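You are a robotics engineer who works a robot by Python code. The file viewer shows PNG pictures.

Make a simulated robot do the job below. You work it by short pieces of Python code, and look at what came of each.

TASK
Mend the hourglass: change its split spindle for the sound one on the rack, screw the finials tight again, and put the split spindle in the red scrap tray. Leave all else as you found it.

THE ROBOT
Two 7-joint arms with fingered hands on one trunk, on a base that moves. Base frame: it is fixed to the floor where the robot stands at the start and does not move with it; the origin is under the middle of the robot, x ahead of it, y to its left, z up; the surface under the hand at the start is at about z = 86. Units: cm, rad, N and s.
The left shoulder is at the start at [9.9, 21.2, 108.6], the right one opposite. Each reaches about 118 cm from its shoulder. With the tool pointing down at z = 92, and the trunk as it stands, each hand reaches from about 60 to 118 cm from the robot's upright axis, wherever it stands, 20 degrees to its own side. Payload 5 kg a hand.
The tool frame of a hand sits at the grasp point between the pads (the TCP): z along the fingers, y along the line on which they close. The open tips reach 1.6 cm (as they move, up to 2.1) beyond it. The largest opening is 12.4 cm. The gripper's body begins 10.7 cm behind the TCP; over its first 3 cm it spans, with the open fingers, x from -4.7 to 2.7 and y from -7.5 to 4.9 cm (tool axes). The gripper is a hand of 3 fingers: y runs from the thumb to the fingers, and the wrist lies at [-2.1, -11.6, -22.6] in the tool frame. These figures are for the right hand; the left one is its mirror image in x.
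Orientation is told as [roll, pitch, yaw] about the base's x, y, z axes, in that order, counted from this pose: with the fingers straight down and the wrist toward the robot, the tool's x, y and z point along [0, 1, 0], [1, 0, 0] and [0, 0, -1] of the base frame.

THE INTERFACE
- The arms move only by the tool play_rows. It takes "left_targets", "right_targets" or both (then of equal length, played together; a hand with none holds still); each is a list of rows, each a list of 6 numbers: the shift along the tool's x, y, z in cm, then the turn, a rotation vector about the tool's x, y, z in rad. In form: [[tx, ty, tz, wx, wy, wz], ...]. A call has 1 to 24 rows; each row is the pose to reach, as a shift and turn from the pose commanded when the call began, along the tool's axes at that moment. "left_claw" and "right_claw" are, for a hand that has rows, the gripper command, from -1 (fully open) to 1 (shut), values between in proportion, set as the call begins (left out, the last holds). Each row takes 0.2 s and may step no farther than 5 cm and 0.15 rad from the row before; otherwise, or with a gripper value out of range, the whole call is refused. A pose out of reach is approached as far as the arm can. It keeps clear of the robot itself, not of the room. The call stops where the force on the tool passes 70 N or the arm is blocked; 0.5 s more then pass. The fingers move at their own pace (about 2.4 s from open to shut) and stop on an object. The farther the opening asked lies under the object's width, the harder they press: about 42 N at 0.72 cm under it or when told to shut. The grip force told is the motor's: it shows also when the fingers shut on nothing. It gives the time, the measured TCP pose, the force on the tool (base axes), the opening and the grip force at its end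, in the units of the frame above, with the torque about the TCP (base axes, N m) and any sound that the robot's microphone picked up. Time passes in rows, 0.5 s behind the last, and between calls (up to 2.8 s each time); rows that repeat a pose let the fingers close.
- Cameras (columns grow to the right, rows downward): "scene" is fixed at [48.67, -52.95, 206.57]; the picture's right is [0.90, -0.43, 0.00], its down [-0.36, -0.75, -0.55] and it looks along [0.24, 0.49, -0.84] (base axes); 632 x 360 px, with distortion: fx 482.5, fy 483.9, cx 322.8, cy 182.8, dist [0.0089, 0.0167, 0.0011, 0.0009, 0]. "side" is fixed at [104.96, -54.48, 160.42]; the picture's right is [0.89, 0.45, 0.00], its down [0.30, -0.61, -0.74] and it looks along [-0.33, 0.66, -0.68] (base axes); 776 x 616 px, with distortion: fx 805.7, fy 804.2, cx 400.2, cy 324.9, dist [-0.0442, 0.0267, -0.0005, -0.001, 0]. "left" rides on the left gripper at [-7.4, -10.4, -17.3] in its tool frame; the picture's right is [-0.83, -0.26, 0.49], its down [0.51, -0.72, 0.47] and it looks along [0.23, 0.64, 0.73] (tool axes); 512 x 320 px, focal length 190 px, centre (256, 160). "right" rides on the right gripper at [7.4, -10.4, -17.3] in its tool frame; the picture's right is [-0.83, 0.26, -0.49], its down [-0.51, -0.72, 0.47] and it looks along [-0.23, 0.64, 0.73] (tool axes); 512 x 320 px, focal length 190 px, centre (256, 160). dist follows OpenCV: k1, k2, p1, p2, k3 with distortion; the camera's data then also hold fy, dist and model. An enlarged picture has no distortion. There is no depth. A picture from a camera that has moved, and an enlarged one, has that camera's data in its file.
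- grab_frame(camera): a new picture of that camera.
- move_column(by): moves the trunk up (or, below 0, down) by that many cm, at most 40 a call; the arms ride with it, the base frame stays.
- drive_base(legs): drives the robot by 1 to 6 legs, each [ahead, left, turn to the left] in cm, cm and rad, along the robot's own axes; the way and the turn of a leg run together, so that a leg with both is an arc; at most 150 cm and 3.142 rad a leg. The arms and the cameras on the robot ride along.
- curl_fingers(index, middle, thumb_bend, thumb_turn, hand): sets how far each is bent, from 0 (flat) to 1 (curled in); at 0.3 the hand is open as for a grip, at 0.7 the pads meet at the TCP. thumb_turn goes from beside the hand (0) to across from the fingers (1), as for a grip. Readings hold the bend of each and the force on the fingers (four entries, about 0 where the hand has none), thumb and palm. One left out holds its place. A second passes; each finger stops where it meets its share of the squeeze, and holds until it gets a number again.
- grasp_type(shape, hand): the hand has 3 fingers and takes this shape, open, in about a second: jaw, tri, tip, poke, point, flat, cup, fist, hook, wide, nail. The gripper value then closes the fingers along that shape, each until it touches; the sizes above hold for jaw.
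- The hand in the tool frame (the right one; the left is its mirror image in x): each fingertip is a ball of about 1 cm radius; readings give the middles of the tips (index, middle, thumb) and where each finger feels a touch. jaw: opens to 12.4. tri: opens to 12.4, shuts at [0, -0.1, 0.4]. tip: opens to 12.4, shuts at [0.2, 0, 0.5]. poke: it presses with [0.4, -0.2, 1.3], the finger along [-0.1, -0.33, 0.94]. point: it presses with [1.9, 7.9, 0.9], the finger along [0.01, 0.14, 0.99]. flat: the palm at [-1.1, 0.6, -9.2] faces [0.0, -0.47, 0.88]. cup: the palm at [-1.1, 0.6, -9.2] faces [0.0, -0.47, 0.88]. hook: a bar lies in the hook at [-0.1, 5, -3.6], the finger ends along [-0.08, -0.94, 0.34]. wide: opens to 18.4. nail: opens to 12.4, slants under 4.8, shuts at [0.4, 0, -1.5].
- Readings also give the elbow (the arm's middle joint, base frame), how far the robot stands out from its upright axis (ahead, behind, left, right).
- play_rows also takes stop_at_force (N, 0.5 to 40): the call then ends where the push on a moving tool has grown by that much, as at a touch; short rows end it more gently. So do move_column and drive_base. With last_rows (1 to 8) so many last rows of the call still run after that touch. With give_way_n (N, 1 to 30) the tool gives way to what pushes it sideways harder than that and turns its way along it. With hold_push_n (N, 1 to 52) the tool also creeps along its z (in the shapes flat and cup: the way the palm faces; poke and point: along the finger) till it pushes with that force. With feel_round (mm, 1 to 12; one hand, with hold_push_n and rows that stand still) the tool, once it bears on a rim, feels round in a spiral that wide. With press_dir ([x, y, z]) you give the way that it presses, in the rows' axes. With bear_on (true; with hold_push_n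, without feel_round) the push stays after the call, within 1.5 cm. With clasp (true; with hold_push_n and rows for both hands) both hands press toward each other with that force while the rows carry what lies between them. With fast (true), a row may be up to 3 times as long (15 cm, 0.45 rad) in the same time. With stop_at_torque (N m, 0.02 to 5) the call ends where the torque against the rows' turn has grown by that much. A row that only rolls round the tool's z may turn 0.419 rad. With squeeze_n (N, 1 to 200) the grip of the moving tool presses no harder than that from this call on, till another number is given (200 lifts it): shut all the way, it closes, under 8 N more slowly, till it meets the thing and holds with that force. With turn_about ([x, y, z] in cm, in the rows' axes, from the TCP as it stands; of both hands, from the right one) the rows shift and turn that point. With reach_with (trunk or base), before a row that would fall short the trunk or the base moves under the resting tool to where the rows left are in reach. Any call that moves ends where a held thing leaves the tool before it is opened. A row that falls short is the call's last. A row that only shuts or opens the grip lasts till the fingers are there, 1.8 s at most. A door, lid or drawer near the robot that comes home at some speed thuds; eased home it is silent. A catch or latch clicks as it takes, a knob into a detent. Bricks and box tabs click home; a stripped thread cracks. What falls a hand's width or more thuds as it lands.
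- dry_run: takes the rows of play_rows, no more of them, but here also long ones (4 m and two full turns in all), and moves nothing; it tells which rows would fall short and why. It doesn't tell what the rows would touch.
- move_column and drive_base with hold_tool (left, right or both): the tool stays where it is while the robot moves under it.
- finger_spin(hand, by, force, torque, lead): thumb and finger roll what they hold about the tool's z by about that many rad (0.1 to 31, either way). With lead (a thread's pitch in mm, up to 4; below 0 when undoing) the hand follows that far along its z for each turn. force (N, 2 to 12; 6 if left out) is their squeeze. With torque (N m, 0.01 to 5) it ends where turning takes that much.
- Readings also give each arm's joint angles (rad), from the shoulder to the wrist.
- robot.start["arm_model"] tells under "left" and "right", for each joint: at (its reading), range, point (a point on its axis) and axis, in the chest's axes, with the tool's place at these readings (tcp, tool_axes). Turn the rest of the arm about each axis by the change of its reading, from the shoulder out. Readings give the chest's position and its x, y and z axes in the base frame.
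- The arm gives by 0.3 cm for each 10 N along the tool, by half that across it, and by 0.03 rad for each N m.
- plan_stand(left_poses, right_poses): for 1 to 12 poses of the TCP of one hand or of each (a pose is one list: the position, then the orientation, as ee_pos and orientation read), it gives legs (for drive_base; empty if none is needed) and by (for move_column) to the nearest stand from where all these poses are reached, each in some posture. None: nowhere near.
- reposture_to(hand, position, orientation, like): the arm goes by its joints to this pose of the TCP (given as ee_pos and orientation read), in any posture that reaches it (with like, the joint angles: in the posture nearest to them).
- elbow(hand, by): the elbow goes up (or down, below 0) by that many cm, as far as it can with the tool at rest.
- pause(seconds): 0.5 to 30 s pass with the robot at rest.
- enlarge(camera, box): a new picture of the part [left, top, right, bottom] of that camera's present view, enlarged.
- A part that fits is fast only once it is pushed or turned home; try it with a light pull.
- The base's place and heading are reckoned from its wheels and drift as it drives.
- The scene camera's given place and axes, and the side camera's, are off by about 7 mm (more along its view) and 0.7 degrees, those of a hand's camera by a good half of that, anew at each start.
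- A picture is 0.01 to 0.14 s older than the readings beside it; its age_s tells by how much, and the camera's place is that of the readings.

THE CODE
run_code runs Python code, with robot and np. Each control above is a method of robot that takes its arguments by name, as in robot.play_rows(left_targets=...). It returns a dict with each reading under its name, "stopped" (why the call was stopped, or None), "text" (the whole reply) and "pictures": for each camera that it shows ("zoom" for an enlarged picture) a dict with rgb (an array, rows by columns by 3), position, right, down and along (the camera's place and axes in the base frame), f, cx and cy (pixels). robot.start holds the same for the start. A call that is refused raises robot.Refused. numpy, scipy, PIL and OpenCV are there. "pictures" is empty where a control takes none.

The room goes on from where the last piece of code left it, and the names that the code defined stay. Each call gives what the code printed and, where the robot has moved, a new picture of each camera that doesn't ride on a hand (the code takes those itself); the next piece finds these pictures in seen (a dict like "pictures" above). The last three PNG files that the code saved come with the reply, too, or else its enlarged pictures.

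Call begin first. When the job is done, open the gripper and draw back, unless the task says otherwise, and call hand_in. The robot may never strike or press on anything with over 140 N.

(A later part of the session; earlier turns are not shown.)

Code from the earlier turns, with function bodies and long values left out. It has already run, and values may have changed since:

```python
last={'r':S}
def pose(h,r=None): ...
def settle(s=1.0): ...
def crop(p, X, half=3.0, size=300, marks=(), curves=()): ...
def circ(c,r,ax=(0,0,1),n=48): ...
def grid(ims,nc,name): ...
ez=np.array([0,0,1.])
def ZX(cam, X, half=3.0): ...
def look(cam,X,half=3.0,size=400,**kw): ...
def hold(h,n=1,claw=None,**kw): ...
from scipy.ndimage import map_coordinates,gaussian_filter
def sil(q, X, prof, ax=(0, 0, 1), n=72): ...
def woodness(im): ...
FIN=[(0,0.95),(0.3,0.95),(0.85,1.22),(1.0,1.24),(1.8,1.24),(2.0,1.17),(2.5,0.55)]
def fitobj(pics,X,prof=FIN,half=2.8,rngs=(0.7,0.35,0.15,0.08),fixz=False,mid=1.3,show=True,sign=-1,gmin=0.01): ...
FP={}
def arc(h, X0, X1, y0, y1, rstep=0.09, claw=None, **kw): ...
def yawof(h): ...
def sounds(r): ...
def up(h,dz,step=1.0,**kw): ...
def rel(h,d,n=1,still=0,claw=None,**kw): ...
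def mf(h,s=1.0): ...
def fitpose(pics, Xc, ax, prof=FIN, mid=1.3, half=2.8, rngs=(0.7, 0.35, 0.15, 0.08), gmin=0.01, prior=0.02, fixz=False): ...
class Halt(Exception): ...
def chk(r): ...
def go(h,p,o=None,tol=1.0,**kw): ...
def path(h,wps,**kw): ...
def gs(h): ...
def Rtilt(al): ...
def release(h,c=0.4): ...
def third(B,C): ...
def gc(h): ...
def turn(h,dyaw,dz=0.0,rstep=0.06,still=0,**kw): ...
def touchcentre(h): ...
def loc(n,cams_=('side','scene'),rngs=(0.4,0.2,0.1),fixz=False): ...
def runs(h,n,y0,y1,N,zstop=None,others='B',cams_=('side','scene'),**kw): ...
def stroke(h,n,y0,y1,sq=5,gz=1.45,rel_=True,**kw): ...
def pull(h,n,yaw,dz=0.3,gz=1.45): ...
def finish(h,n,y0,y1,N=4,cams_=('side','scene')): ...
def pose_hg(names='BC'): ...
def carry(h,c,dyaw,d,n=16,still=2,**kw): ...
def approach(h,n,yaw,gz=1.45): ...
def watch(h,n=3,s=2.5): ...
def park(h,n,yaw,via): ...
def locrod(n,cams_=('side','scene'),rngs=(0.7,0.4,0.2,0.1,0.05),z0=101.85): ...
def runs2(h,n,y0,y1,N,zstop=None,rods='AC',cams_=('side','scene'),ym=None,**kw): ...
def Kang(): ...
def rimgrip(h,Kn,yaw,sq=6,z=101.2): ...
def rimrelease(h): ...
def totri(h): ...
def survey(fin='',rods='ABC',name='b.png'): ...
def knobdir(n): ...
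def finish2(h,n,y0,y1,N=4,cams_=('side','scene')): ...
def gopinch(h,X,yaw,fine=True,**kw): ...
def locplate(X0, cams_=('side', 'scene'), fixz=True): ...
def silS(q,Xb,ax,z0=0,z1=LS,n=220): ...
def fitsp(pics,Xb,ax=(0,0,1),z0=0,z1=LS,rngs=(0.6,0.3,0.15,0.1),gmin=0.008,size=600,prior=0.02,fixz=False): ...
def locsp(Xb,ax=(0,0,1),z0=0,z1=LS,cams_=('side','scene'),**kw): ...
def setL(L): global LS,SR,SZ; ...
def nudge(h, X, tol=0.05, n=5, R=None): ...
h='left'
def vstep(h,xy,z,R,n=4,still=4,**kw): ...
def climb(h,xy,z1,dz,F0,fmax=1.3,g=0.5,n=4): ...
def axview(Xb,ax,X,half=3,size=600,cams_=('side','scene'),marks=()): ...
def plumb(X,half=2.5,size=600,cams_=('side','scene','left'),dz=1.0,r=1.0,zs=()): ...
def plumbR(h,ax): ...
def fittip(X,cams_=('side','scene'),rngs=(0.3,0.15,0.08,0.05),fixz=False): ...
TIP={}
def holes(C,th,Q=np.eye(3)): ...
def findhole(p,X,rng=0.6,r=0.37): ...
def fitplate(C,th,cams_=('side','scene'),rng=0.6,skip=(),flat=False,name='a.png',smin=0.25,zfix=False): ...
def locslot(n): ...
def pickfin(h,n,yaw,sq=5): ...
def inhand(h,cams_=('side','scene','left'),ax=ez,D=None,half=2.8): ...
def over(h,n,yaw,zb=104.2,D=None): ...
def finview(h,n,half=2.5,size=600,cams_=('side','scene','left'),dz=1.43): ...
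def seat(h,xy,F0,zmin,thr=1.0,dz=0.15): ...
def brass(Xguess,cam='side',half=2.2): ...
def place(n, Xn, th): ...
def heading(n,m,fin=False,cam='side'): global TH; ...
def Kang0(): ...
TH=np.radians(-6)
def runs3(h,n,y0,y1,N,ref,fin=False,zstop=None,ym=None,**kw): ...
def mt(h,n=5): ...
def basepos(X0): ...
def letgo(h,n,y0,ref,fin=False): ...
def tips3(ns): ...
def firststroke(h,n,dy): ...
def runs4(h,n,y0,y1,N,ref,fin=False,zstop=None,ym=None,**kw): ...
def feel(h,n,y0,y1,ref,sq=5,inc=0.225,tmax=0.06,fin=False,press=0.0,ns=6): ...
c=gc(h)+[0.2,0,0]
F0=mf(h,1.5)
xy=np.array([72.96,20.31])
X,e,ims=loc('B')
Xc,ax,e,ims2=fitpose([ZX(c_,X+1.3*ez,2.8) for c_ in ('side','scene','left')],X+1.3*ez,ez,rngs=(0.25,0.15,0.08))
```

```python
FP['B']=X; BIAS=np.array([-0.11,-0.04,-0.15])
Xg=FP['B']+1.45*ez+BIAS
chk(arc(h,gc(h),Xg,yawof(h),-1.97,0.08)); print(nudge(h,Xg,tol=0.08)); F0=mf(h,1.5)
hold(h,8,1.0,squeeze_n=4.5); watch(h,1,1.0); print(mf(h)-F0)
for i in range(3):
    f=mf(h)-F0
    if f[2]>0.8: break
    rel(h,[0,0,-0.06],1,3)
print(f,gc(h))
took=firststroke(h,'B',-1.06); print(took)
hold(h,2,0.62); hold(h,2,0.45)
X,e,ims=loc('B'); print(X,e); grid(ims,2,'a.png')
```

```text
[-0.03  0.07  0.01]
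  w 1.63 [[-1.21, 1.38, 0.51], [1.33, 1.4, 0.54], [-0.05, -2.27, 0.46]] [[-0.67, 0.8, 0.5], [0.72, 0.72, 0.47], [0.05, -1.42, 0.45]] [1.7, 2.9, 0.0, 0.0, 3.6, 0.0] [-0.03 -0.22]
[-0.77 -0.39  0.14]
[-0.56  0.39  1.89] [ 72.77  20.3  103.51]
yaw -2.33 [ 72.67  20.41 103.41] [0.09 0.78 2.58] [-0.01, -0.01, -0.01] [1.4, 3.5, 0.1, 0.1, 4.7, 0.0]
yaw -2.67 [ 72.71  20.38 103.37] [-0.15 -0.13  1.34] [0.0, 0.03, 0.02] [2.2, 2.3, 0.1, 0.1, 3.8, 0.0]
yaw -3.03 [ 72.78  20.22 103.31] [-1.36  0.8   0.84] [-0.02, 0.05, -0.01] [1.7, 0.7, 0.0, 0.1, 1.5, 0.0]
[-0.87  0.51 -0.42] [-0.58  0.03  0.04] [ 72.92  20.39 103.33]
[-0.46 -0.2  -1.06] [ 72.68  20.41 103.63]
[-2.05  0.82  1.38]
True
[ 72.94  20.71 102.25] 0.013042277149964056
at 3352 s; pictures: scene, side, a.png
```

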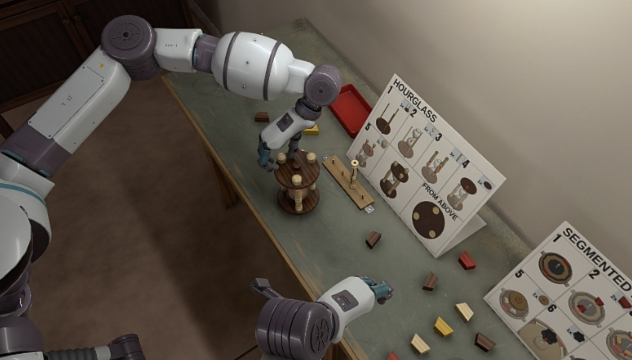

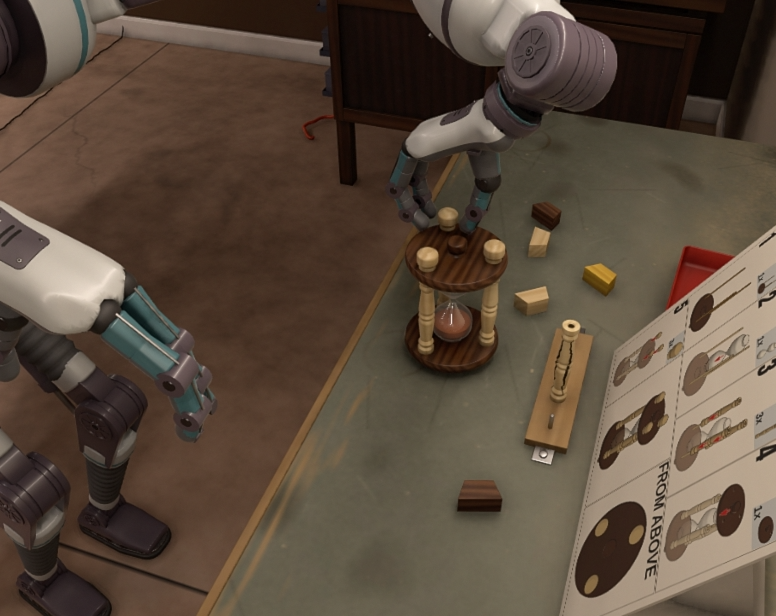

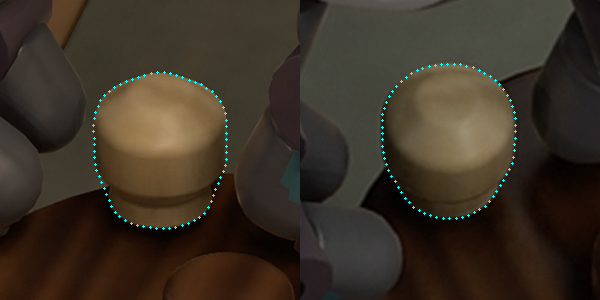

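```python
FP['B']=X; heading('B','A',True)
def runsB(N,zstop=101.9,**kw):
    IM=[]; n='B'
    try:
        for k in range(N):
            y0=knobdir('B')-np.radians(62); y1=max(y0-1.08,-3.08)
            r=stroke(h,n,y0,y1,**kw)
            if r['stopped']:
                print('   STOP',r['stopped']); c=gc(h); chk(arc(h,c,c,yawof(h),y1,0.1))
            X,e,ims=loc(n); print('      ->',X,X-FP[n],round(e,3)); IM+=ims[:1]
            if e>0.035 or np.linalg.norm((X-FP[n])[:2])>0.55: raise Halt('check the finial')
            FP[n]=X; t0=TH; heading(n,'A',True)
            if abs(TH-t0)>np.radians(5): print('the frame turned along'); break
            if X[2]<=zstop: break
    finally:
        if IM: grid(IM,6,'a.png')
BIAS=np.array([-0.05,0.08,-0.15])
runsB(6,sq=4.5,stop_at_torque=0.08)
```

```text
heading -20.2 (vs first -17.2) dist 7.95 centre [75.72 17.04]
B start [ 0.09  0.02 -0.03] end [ 0.09 -0.01 -0.01] yaw -3.08 tc [0.   0.07] [-0.06  0.16] w 1.6 F [-0.82, 1.0, 0.63] Tz -0.02
      -> [ 72.92  20.84 102.22] [-0.02  0.13 -0.02] 0.014
      heading -21.1 (vs first -18.1) dist 7.95 centre [75.64 17.13]
B start [-0.05  0.19  0.05] end [ 0.01  0.17 -0.12] yaw -3.08 tc [-0.07  0.13] [-0.05  0.14] w 1.79 F [-0.12, 0.01, 0.15] Tz 0.0
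      -> [ 72.77  21.08 102.21] [-0.15  0.24 -0.01] 0.014
      heading -21.5 (vs first -18.6) dist 7.16 centre [75.46 17.35]
B start [-0.08 -0.03  0.03] end [-0.06  0.03  0.04] yaw -3.08 tc [-0.03 -0.03] [ 0.07 -0.06] w 1.36 F [-0.19, 1.64, 1.51] Tz -0.02
      -> [ 72.74  21.11 102.2 ] [-0.04  0.03 -0.01] 0.013
      heading -21.2 (vs first -18.2) dist 7.03 centre [75.45 17.4 ]
B start [-0.05  0.07  0.06] end [-0.08 -0.14  0.09] yaw -3.08 tc [-0.12 -0.15] [-0.17 -0.2 ] w 1.6 F [0.56, 1.82, 1.31] Tz 0.07
      -> [ 72.84  21.27 102.18] [ 0.1   0.15 -0.02] 0.016
      heading -15.6 (vs first -12.7) dist 8.29 centre [75.9  17.83]
the frame turned along
at 3402 s; pictures: scene, side, a.png
```

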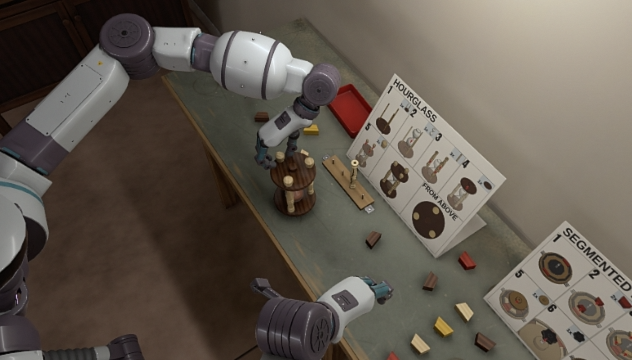

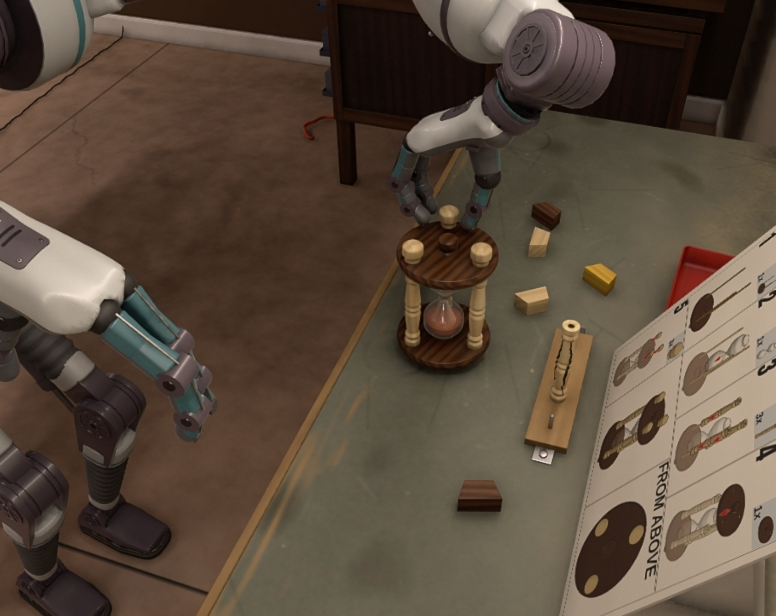

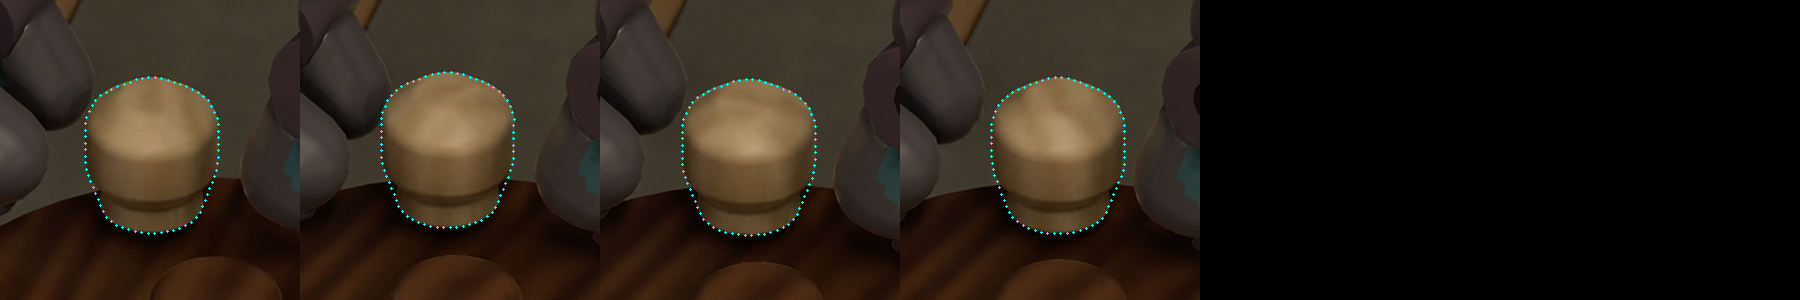

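```python
up(h,3,step=0.8); up(h,7,step=2); c=gc(h); chk(arc(h,c,c,yawof(h),-1.5,0.1)); go(h,[72,38,114],[0,0,-0.8],step=3)
def scanfin(n,m,th0,span=0.7,cam='side'):
    # heading from finial m, by scanning round finial n for a light head on the dark plate
    Kg=sum(place(n,FP[n],th0).values())/3; p=ZX(cam,np.r_[Kg[:2],103],9)
    q=crop(p,np.r_[Kg[:2],103],9,450); W=woodness(q['raw']); best=[]
    for th in th0+np.arange(-span,span,0.015):
        G=place(n,FP[n],th)[m]*[1,1,0]+101.85*ez
        P3,p2,nn=sil(q,G,FIN,n=36); a=map_coordinates(W,(p2-4*nn).T[::-1],order=1); b=map_coordinates(W,(p2+4*nn).T[::-1],order=1)
        best.append((np.mean(np.log(a+15)-np.log(b+15)),th))
    return max(best)
s,TH=scanfin('B','A',TH); print(s,np.degrees(TH))
heading('B','A',True); Kn,a=survey('ABC','')
grid([look(c,Kn+95*ez,10,600) for c in ('side','scene')],2,'a.png')
```

```text
0.7260955 -35.09748224742063
      heading -35.0 (vs first -32.0) dist 7.95 centre [74.58 17.01]
A [ 71.77  13.38 101.84] 0.012
B [ 72.83  21.27 102.19] 0.013
C [ 79.14  16.41 101.86] 0.012
[np.float64(7.96), np.float64(7.96), np.float64(7.97)]
K [74.58 17.02  0.  ] moved [0.55 2.56] turned -32.0
at 3410 s; pictures: scene, side, b.png, a.png
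```

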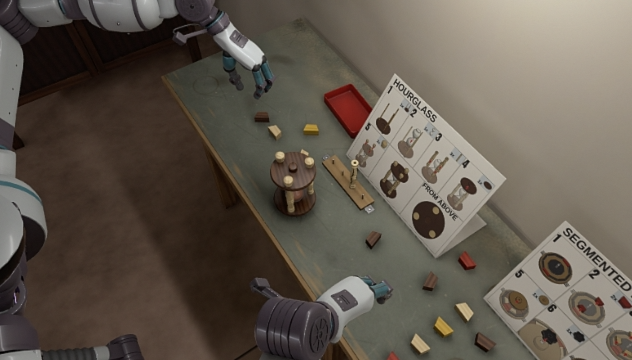

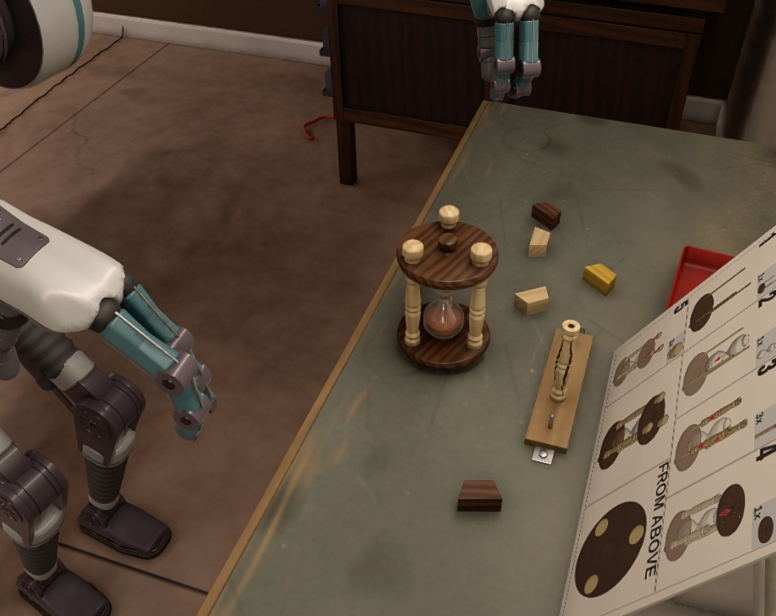

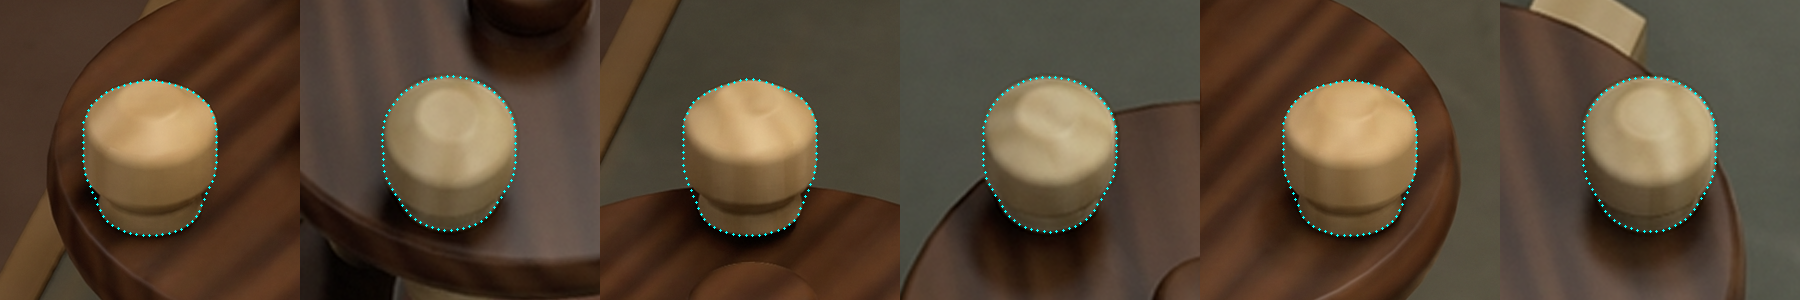

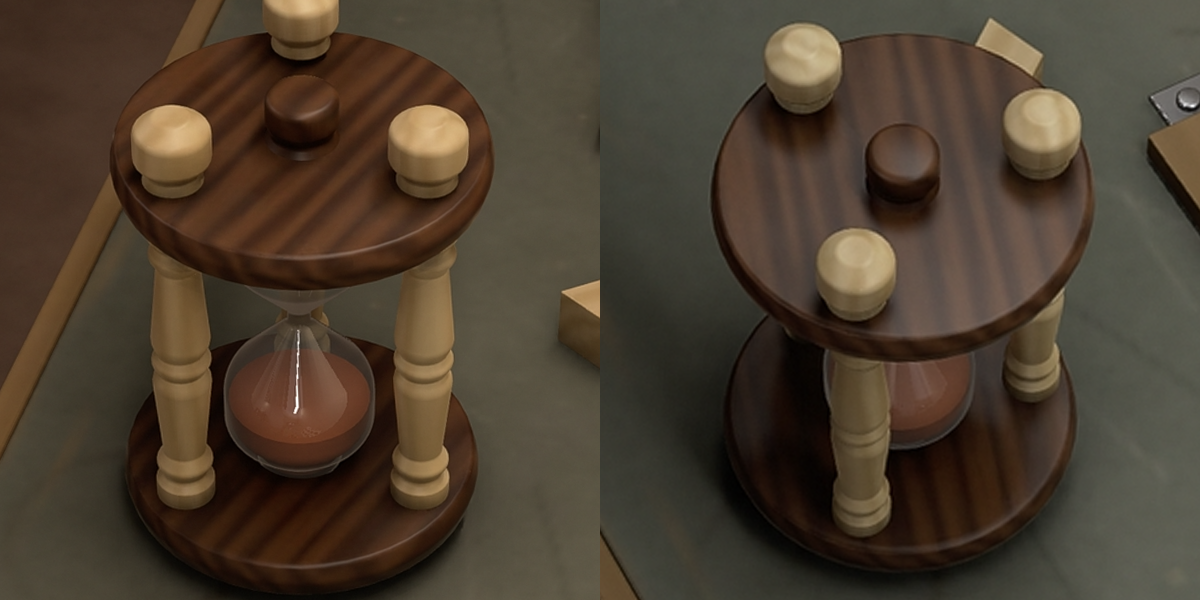

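```python
rimgrip(h,Kn,-0.84)
grid([look(c,Kn+100*ez,11,600) for c in ('side','scene','left')],3,'a.png')
```

```text
[-0.13  0.15 -0.19]
[-0.89  0.16  1.25] [[-0.72, 5.53, 0.27], [1.6, 5.64, 0.38], [-0.04, -6.19, -0.41]]
  grip 10.33 [[-0.93, 6.0, 0.49], [1.54, 6.32, 0.36], [-0.02, -6.84, 0.23]] [1.0, 0.7, 0.0, 0.0, 4.0, 0.1]
at 3430 s; pictures: scene, side, a.png
```

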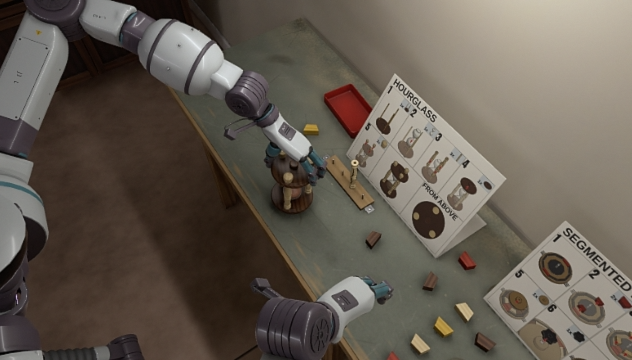

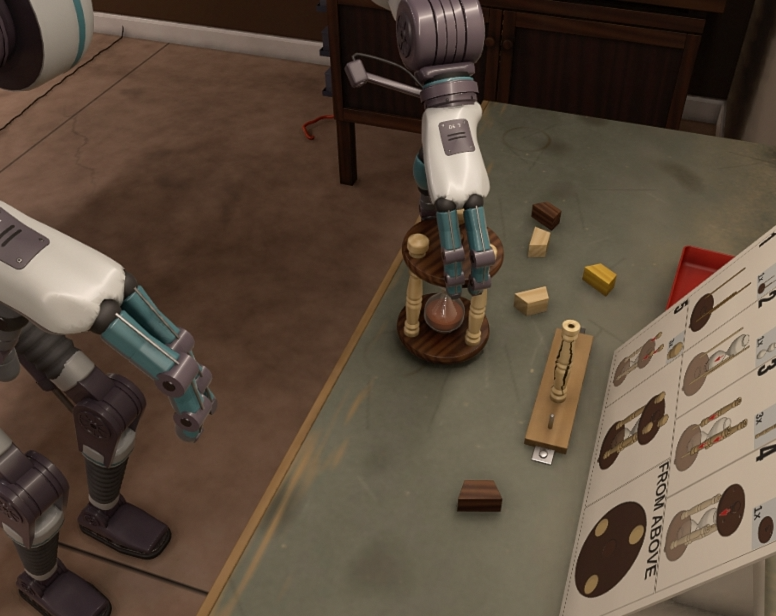

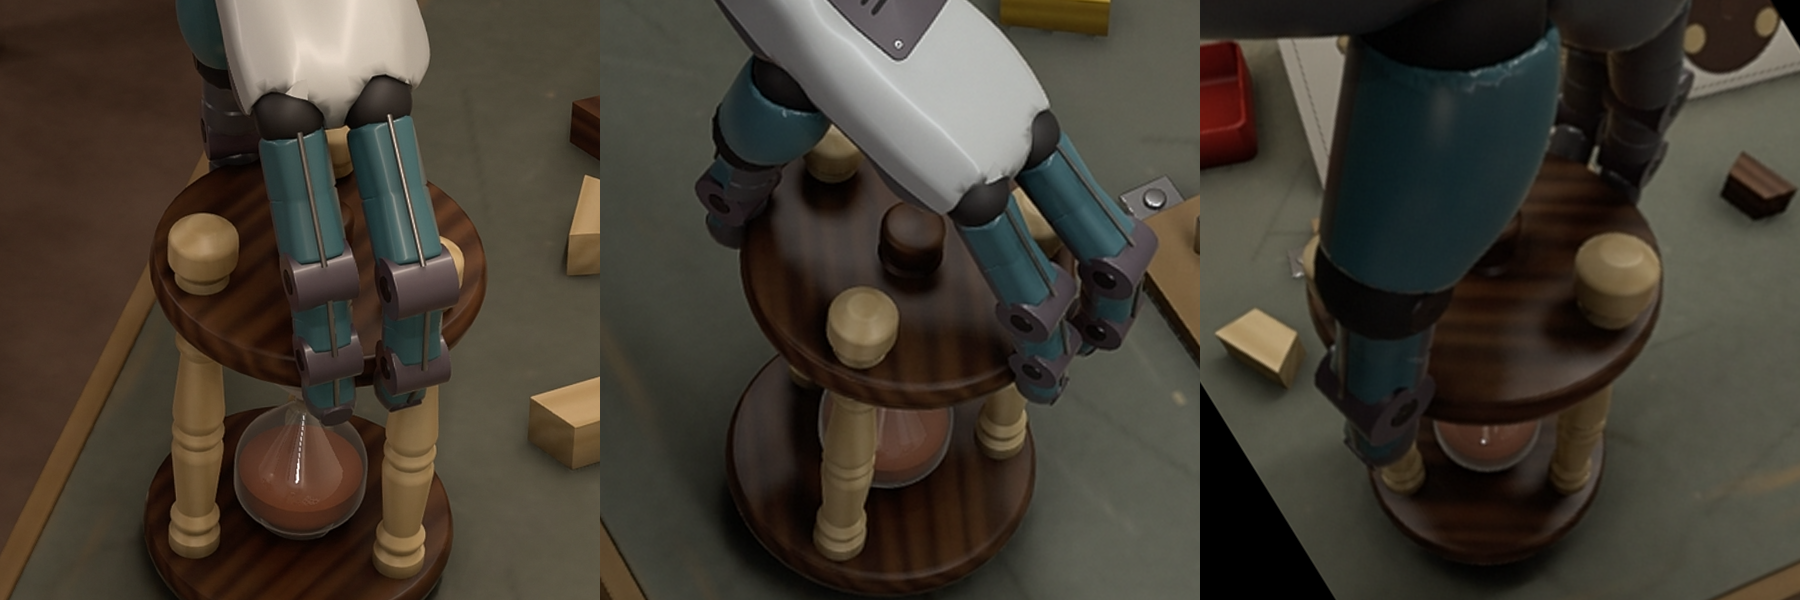

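```python
print(gc(h),pose(h)[0],last['r']['left_touch']); 
XA,e,ims=fitobj([ZX(c,FP['A']+[0.3,0.5,1.8],3.2) for c in ('side','scene')],FP['A']+[0.4,0.4,0.5],rngs=(0.9,0.6,0.3,0.15,0.1)); print(XA,XA-FP['A'],e)
Xb,ax,ims2=locsp(np.r_[FP['A'][:2],88.9],[0.04,0.04,1],z1=7,rngs=(0.6,0.4,0.25,0.15,0.1))
Xb2,ax2,ims3=locsp(np.r_[FP['C'][:2],88.5],ax,z1=5,rngs=(0.6,0.4,0.25,0.15,0.1))
grid(ims2+[look('side',Kn+88*ez,8,600,curves=[circ(Kn+86.2*ez,6.0,ez,72)])]+ims3+[look('scene',Kn+88*ez,8,600,curves=[circ(Kn+86.2*ez,6.0,ez,72)])],3,'a.png')
```

```text
[ 74.6   17.05 101.24] [ 74.46  16.79 101.29] [[-0.72, 5.53, 0.27], [1.6, 5.64, 0.38], [-0.04, -6.19, -0.41]]
[ 72.08  14.11 102.31] [0.31 0.72 0.47] 0.014605694634199664
spindle bottom [72.01 12.61 88.55] top [ 71.8   14.43 100.41] tilt deg [-0.98  8.67] err 0.056
spindle bottom [78.73 16.97 88.49] top [ 79.66  16.17 100.43] tilt deg [ 4.42 -3.82] err 0.015
at 3431 s; pictures: a.png
```

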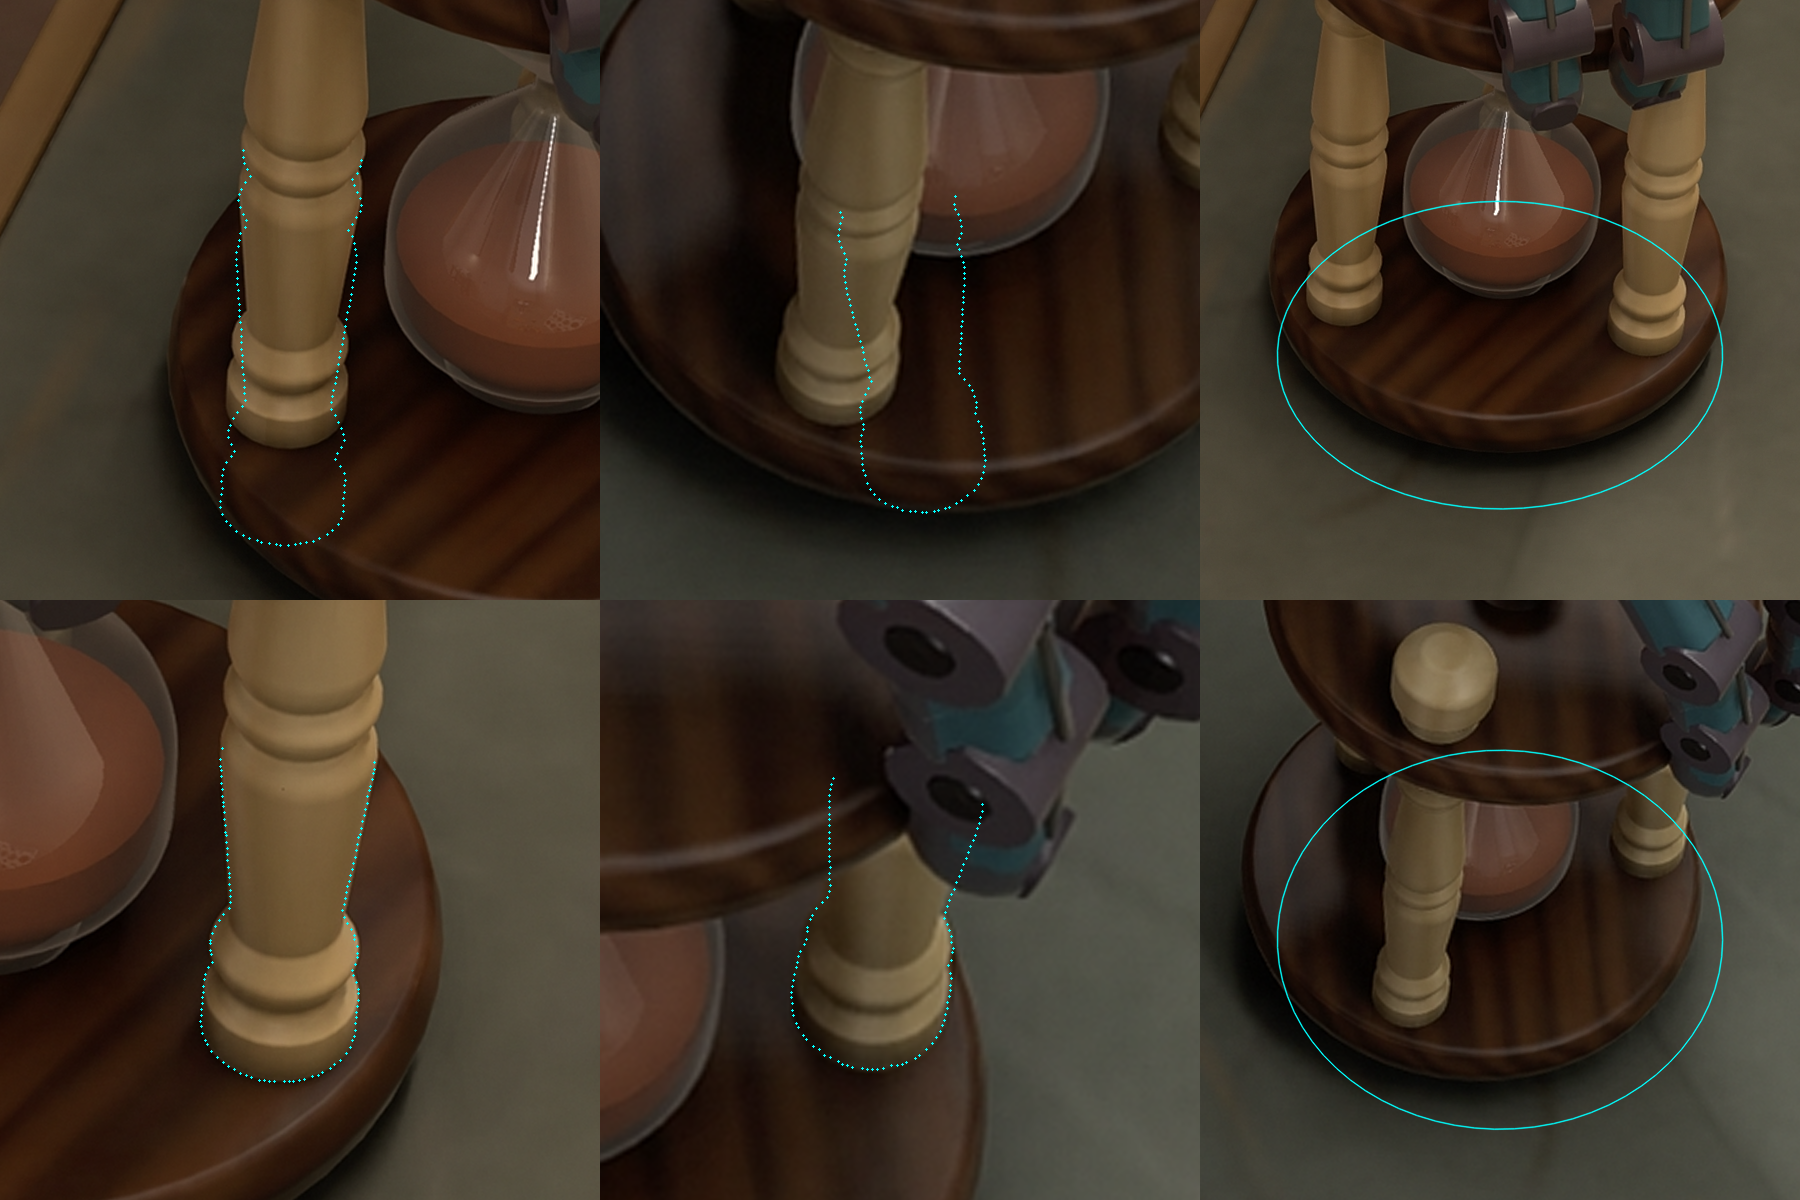

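```python
for c_ in (-0.12,-0.2,-0.27,-0.35,-0.45,-0.55):
    r=hold(h,4,c_); sounds(r); print(c_,r[h+'_gripper_width'],r[h+'_finger forces'],r[h+'_wrist_force'])
settle(1.5)
Kn,a=survey('AB','')
grid([look(c,Kn+96*ez,11,600) for c in ('side','scene','left')],3,'a.png')
```

```text
-0.12 10.81 [0.0, 0.0, 0.1, 0.0, 0.1, 0.0] [0.5, -0.2, -0.1]
-0.2 11.05 [0.0, 0.0, 0.0, 0.0, 0.1, 0.0] [-0.6, -1.2, -0.3]
-0.27 11.91 [0.0, 0.1, 0.0, 0.0, 0.0, 0.0] [-2.3, -0.9, 10.3]
-0.35 12.42 [0.0, 0.0, 0.0, 0.0, 0.0, 0.0] [-0.3, 0.0, 0.2]
-0.45 12.83 [0.1, 0.0, 0.0, 0.1, 0.0, 0.1] [0.3, -0.2, 1.0]
-0.55 14.15 [0.0, 0.1, 0.1, 0.0, 0.1, 0.0] [0.0, -0.6, 0.3]
A [ 71.73  13.73 101.85] 0.014
B [ 73.36  21.53 102.2 ] 0.031
[np.float64(7.97), np.float64(7.72), np.float64(7.88)]
K [74.75 17.22  0.  ] moved [0.72 2.76] turned -35.5
at 3442 s; pictures: scene, side, b.png, a.png
```

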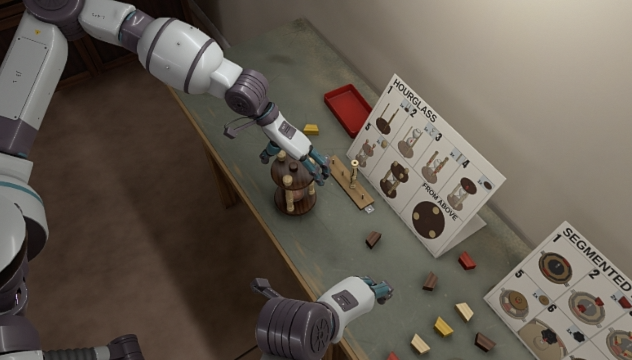

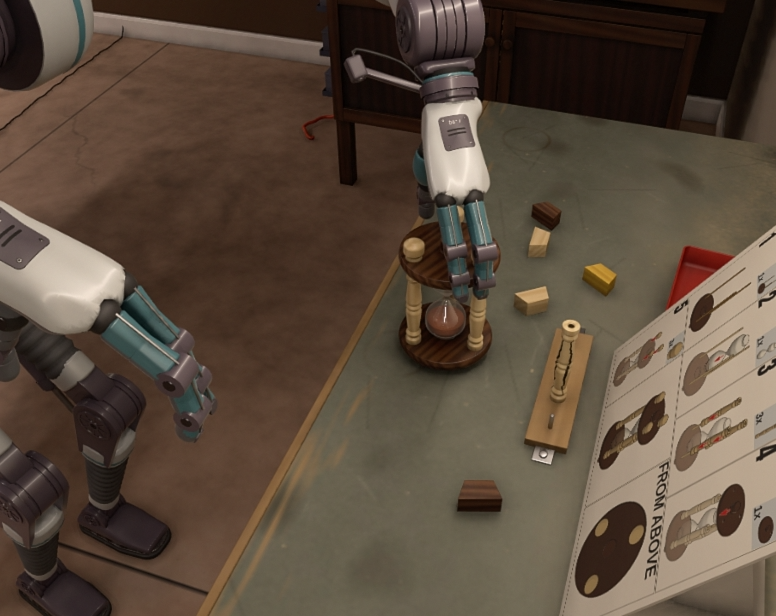

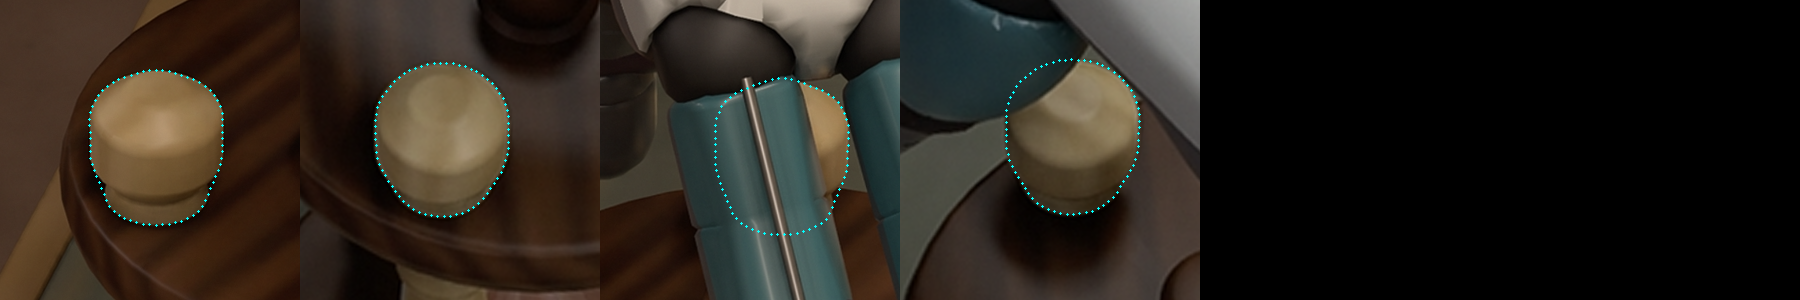

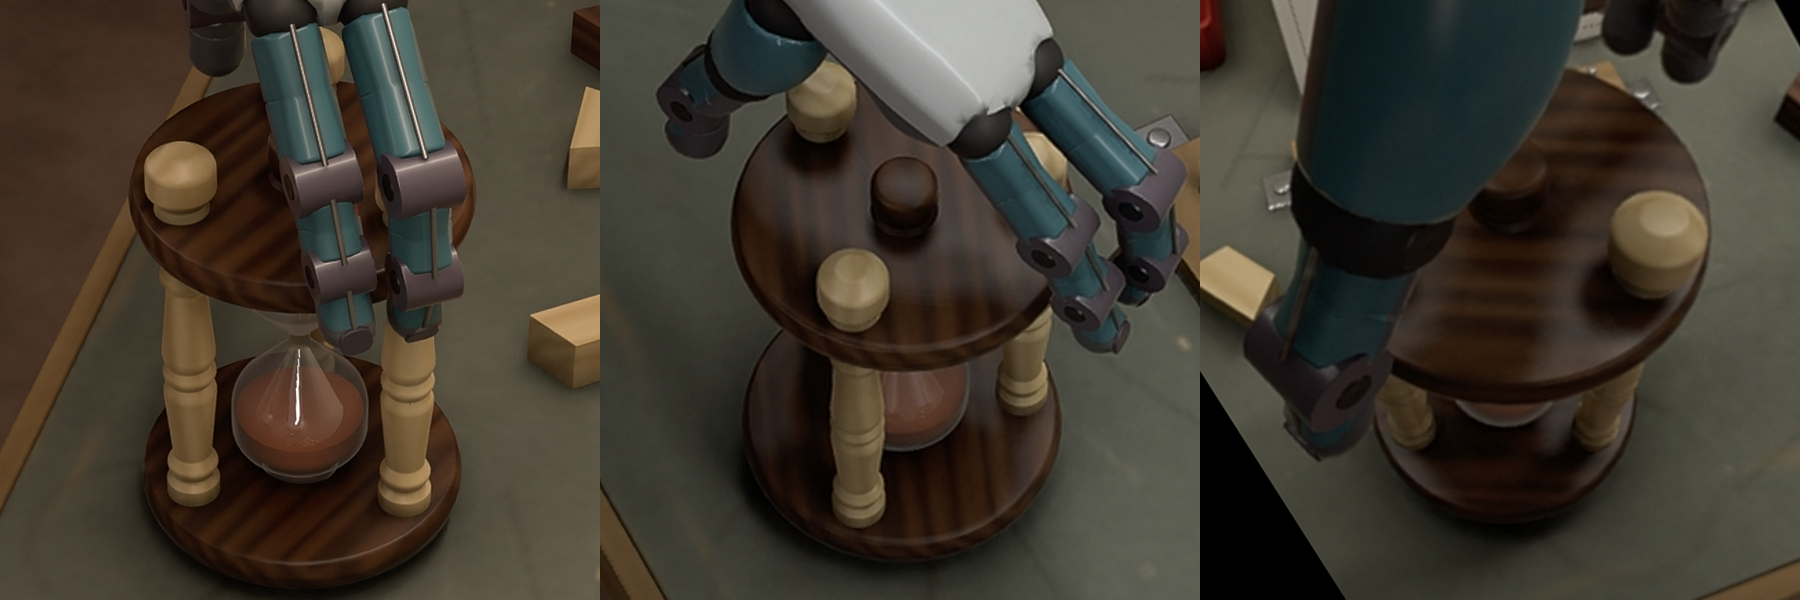

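```python
TH=np.radians(-38.5); heading('B','A',True) if False else None
H=holes([0,0,0],0); TH=float(np.angle(complex(*(FP['B']-FP['A'])[:2])/complex(*(H['B']-H['A'])[:2]))); FP['C']=place('A',FP['A'],TH)['C']; Kn,a=Kang()
P=Kn+[-0.08,0.1,101.55]
chk(gopinch(h,P,-0.9,step=0.4)); print(nudge(h,P,tol=0.08))
for c_ in (-0.42,-0.34,-0.28,-0.22,-0.16,-0.1):
    r=hold(h,4,c_,squeeze_n=5); print(c_,r[h+'_gripper_width'],r[h+'_fingertips'],r[h+'_finger forces'],r.get(h+'_touch'),r[h+'_mean force'])
    if min(r[h+'_finger forces'][4],sum(r[h+'_finger forces'][:2]))>2: break
print(loc('A')[:2])
grid([look(c,Kn+96*ez,11,600) for c in ('side','scene','left')],3,'a.png')
```

```text
K [74.8  17.16  0.  ] moved [0.77 2.69] turned -36.2
[-0.1  -0.1  -0.06]
-0.42 12.93 [[-0.83, 7.34, 0.13], [1.56, 7.54, 0.36], [-0.01, -7.54, 0.14]] [0.1, 0.0, 0.0, 0.0, 0.0, 0.0] None [0.1, -0.13, 0.06]
-0.34 12.29 [[-0.95, 6.78, 0.53], [1.61, 7.19, 0.47], [0.01, -7.24, 0.12]] [0.0, 0.0, 0.0, 0.0, 0.0, 0.1] None [0.3, -0.39, 1.45]
-0.28 11.6 [[-0.95, 6.78, 0.53], [1.63, 6.86, 0.6], [-0.16, -7.05, 0.29]] [0.0, 0.0, 0.1, 0.1, 0.1, 0.0] None [-0.43, -1.07, 4.89]
-0.22 11.51 [[-0.81, 6.61, 0.5], [1.57, 6.69, 0.53], [-0.09, -6.75, 0.28]] [0.0, 0.0, 0.1, 0.0, 0.1, 0.0] None [-0.34, -2.14, 8.33]
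-0.16 11.51 [[-0.81, 6.61, 0.5], [1.57, 6.69, 0.53], [-0.09, -6.75, 0.28]] [0.1, 0.1, 0.0, 0.0, 0.0, 0.0] None [-0.59, -2.09, 10.33]
-0.1 11.51 [[-0.81, 6.61, 0.5], [1.57, 6.69, 0.53], [-0.09, -6.75, 0.28]] [0.1, 0.0, 0.0, 0.0, 0.1, 0.1] None [-0.59, -2.18, 10.22]
(array([ 71.74,  13.74, 101.84]), np.float64(0.013129202794764393))
at 3459 s; pictures: scene, side, a.png
```

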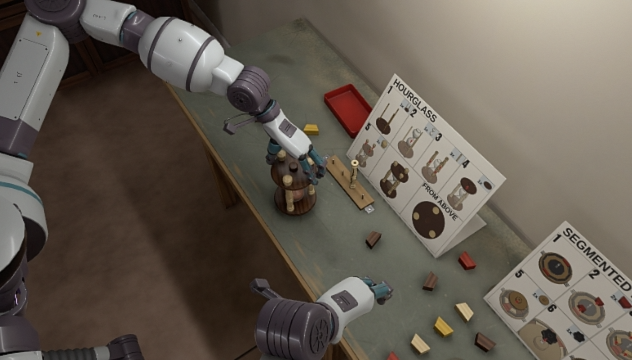

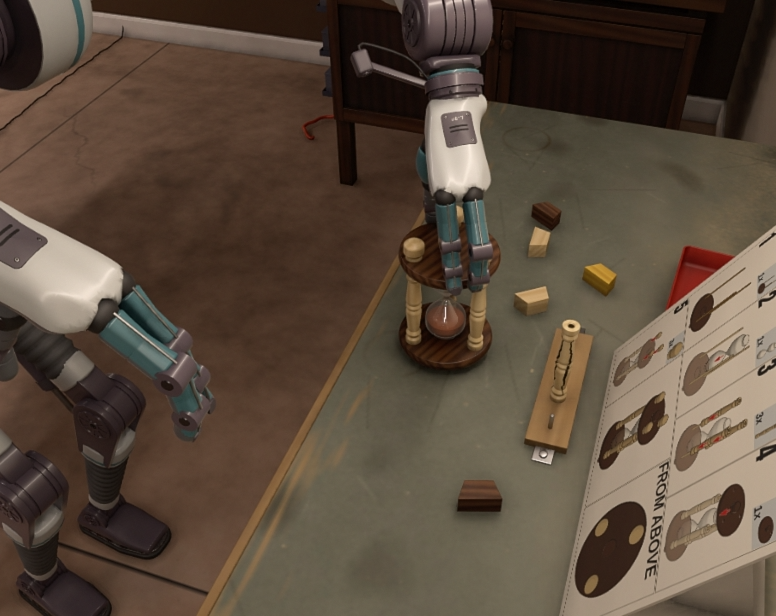

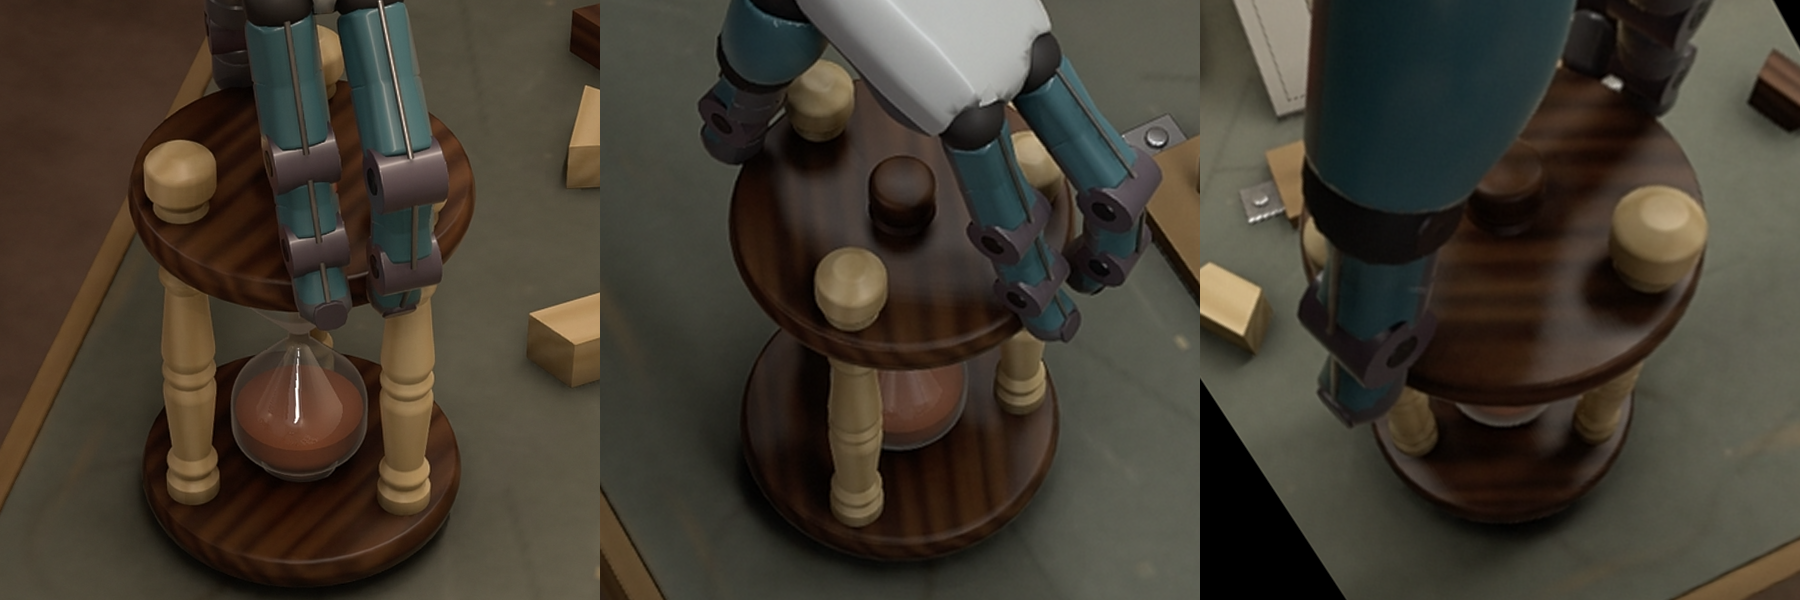

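```python
T=np.mean([settle(0.5)['left_ft_torque'] for i in range(4)],0); F=mf(h); print(T,F,'lever',np.cross(F,T)/F.dot(F)*100, pose(h)[0],FP)
ims=[look(c,FP[n]+2*ez,4,600) for n in 'BC' for c in ('side','scene','left')]
for c_ in (-0.28,-0.36,-0.45,-0.55): r=hold(h,4,c_); print(c_,r[h+'_mean force'])
grid(ims,3,'a.png')
```

```text
[-0.15 -0.06  0.04] [-0.88 -1.86 10.32] lever [ 0.5  -1.39 -0.21] [ 74.6   16.88 102.25] {'A': array([ 71.73,  13.73, 101.85]), 'B': array([ 73.36,  21.53, 102.2 ]), 'C': array([ 79.3 ,  16.21, 101.86])}
-0.28 [-0.91, -0.29, 12.15]
-0.36 [0.0, -0.24, 0.92]
-0.45 [0.09, -0.03, 0.25]
-0.55 [0.14, -0.09, 0.1]
at 3473 s; pictures: scene, side, a.png
```

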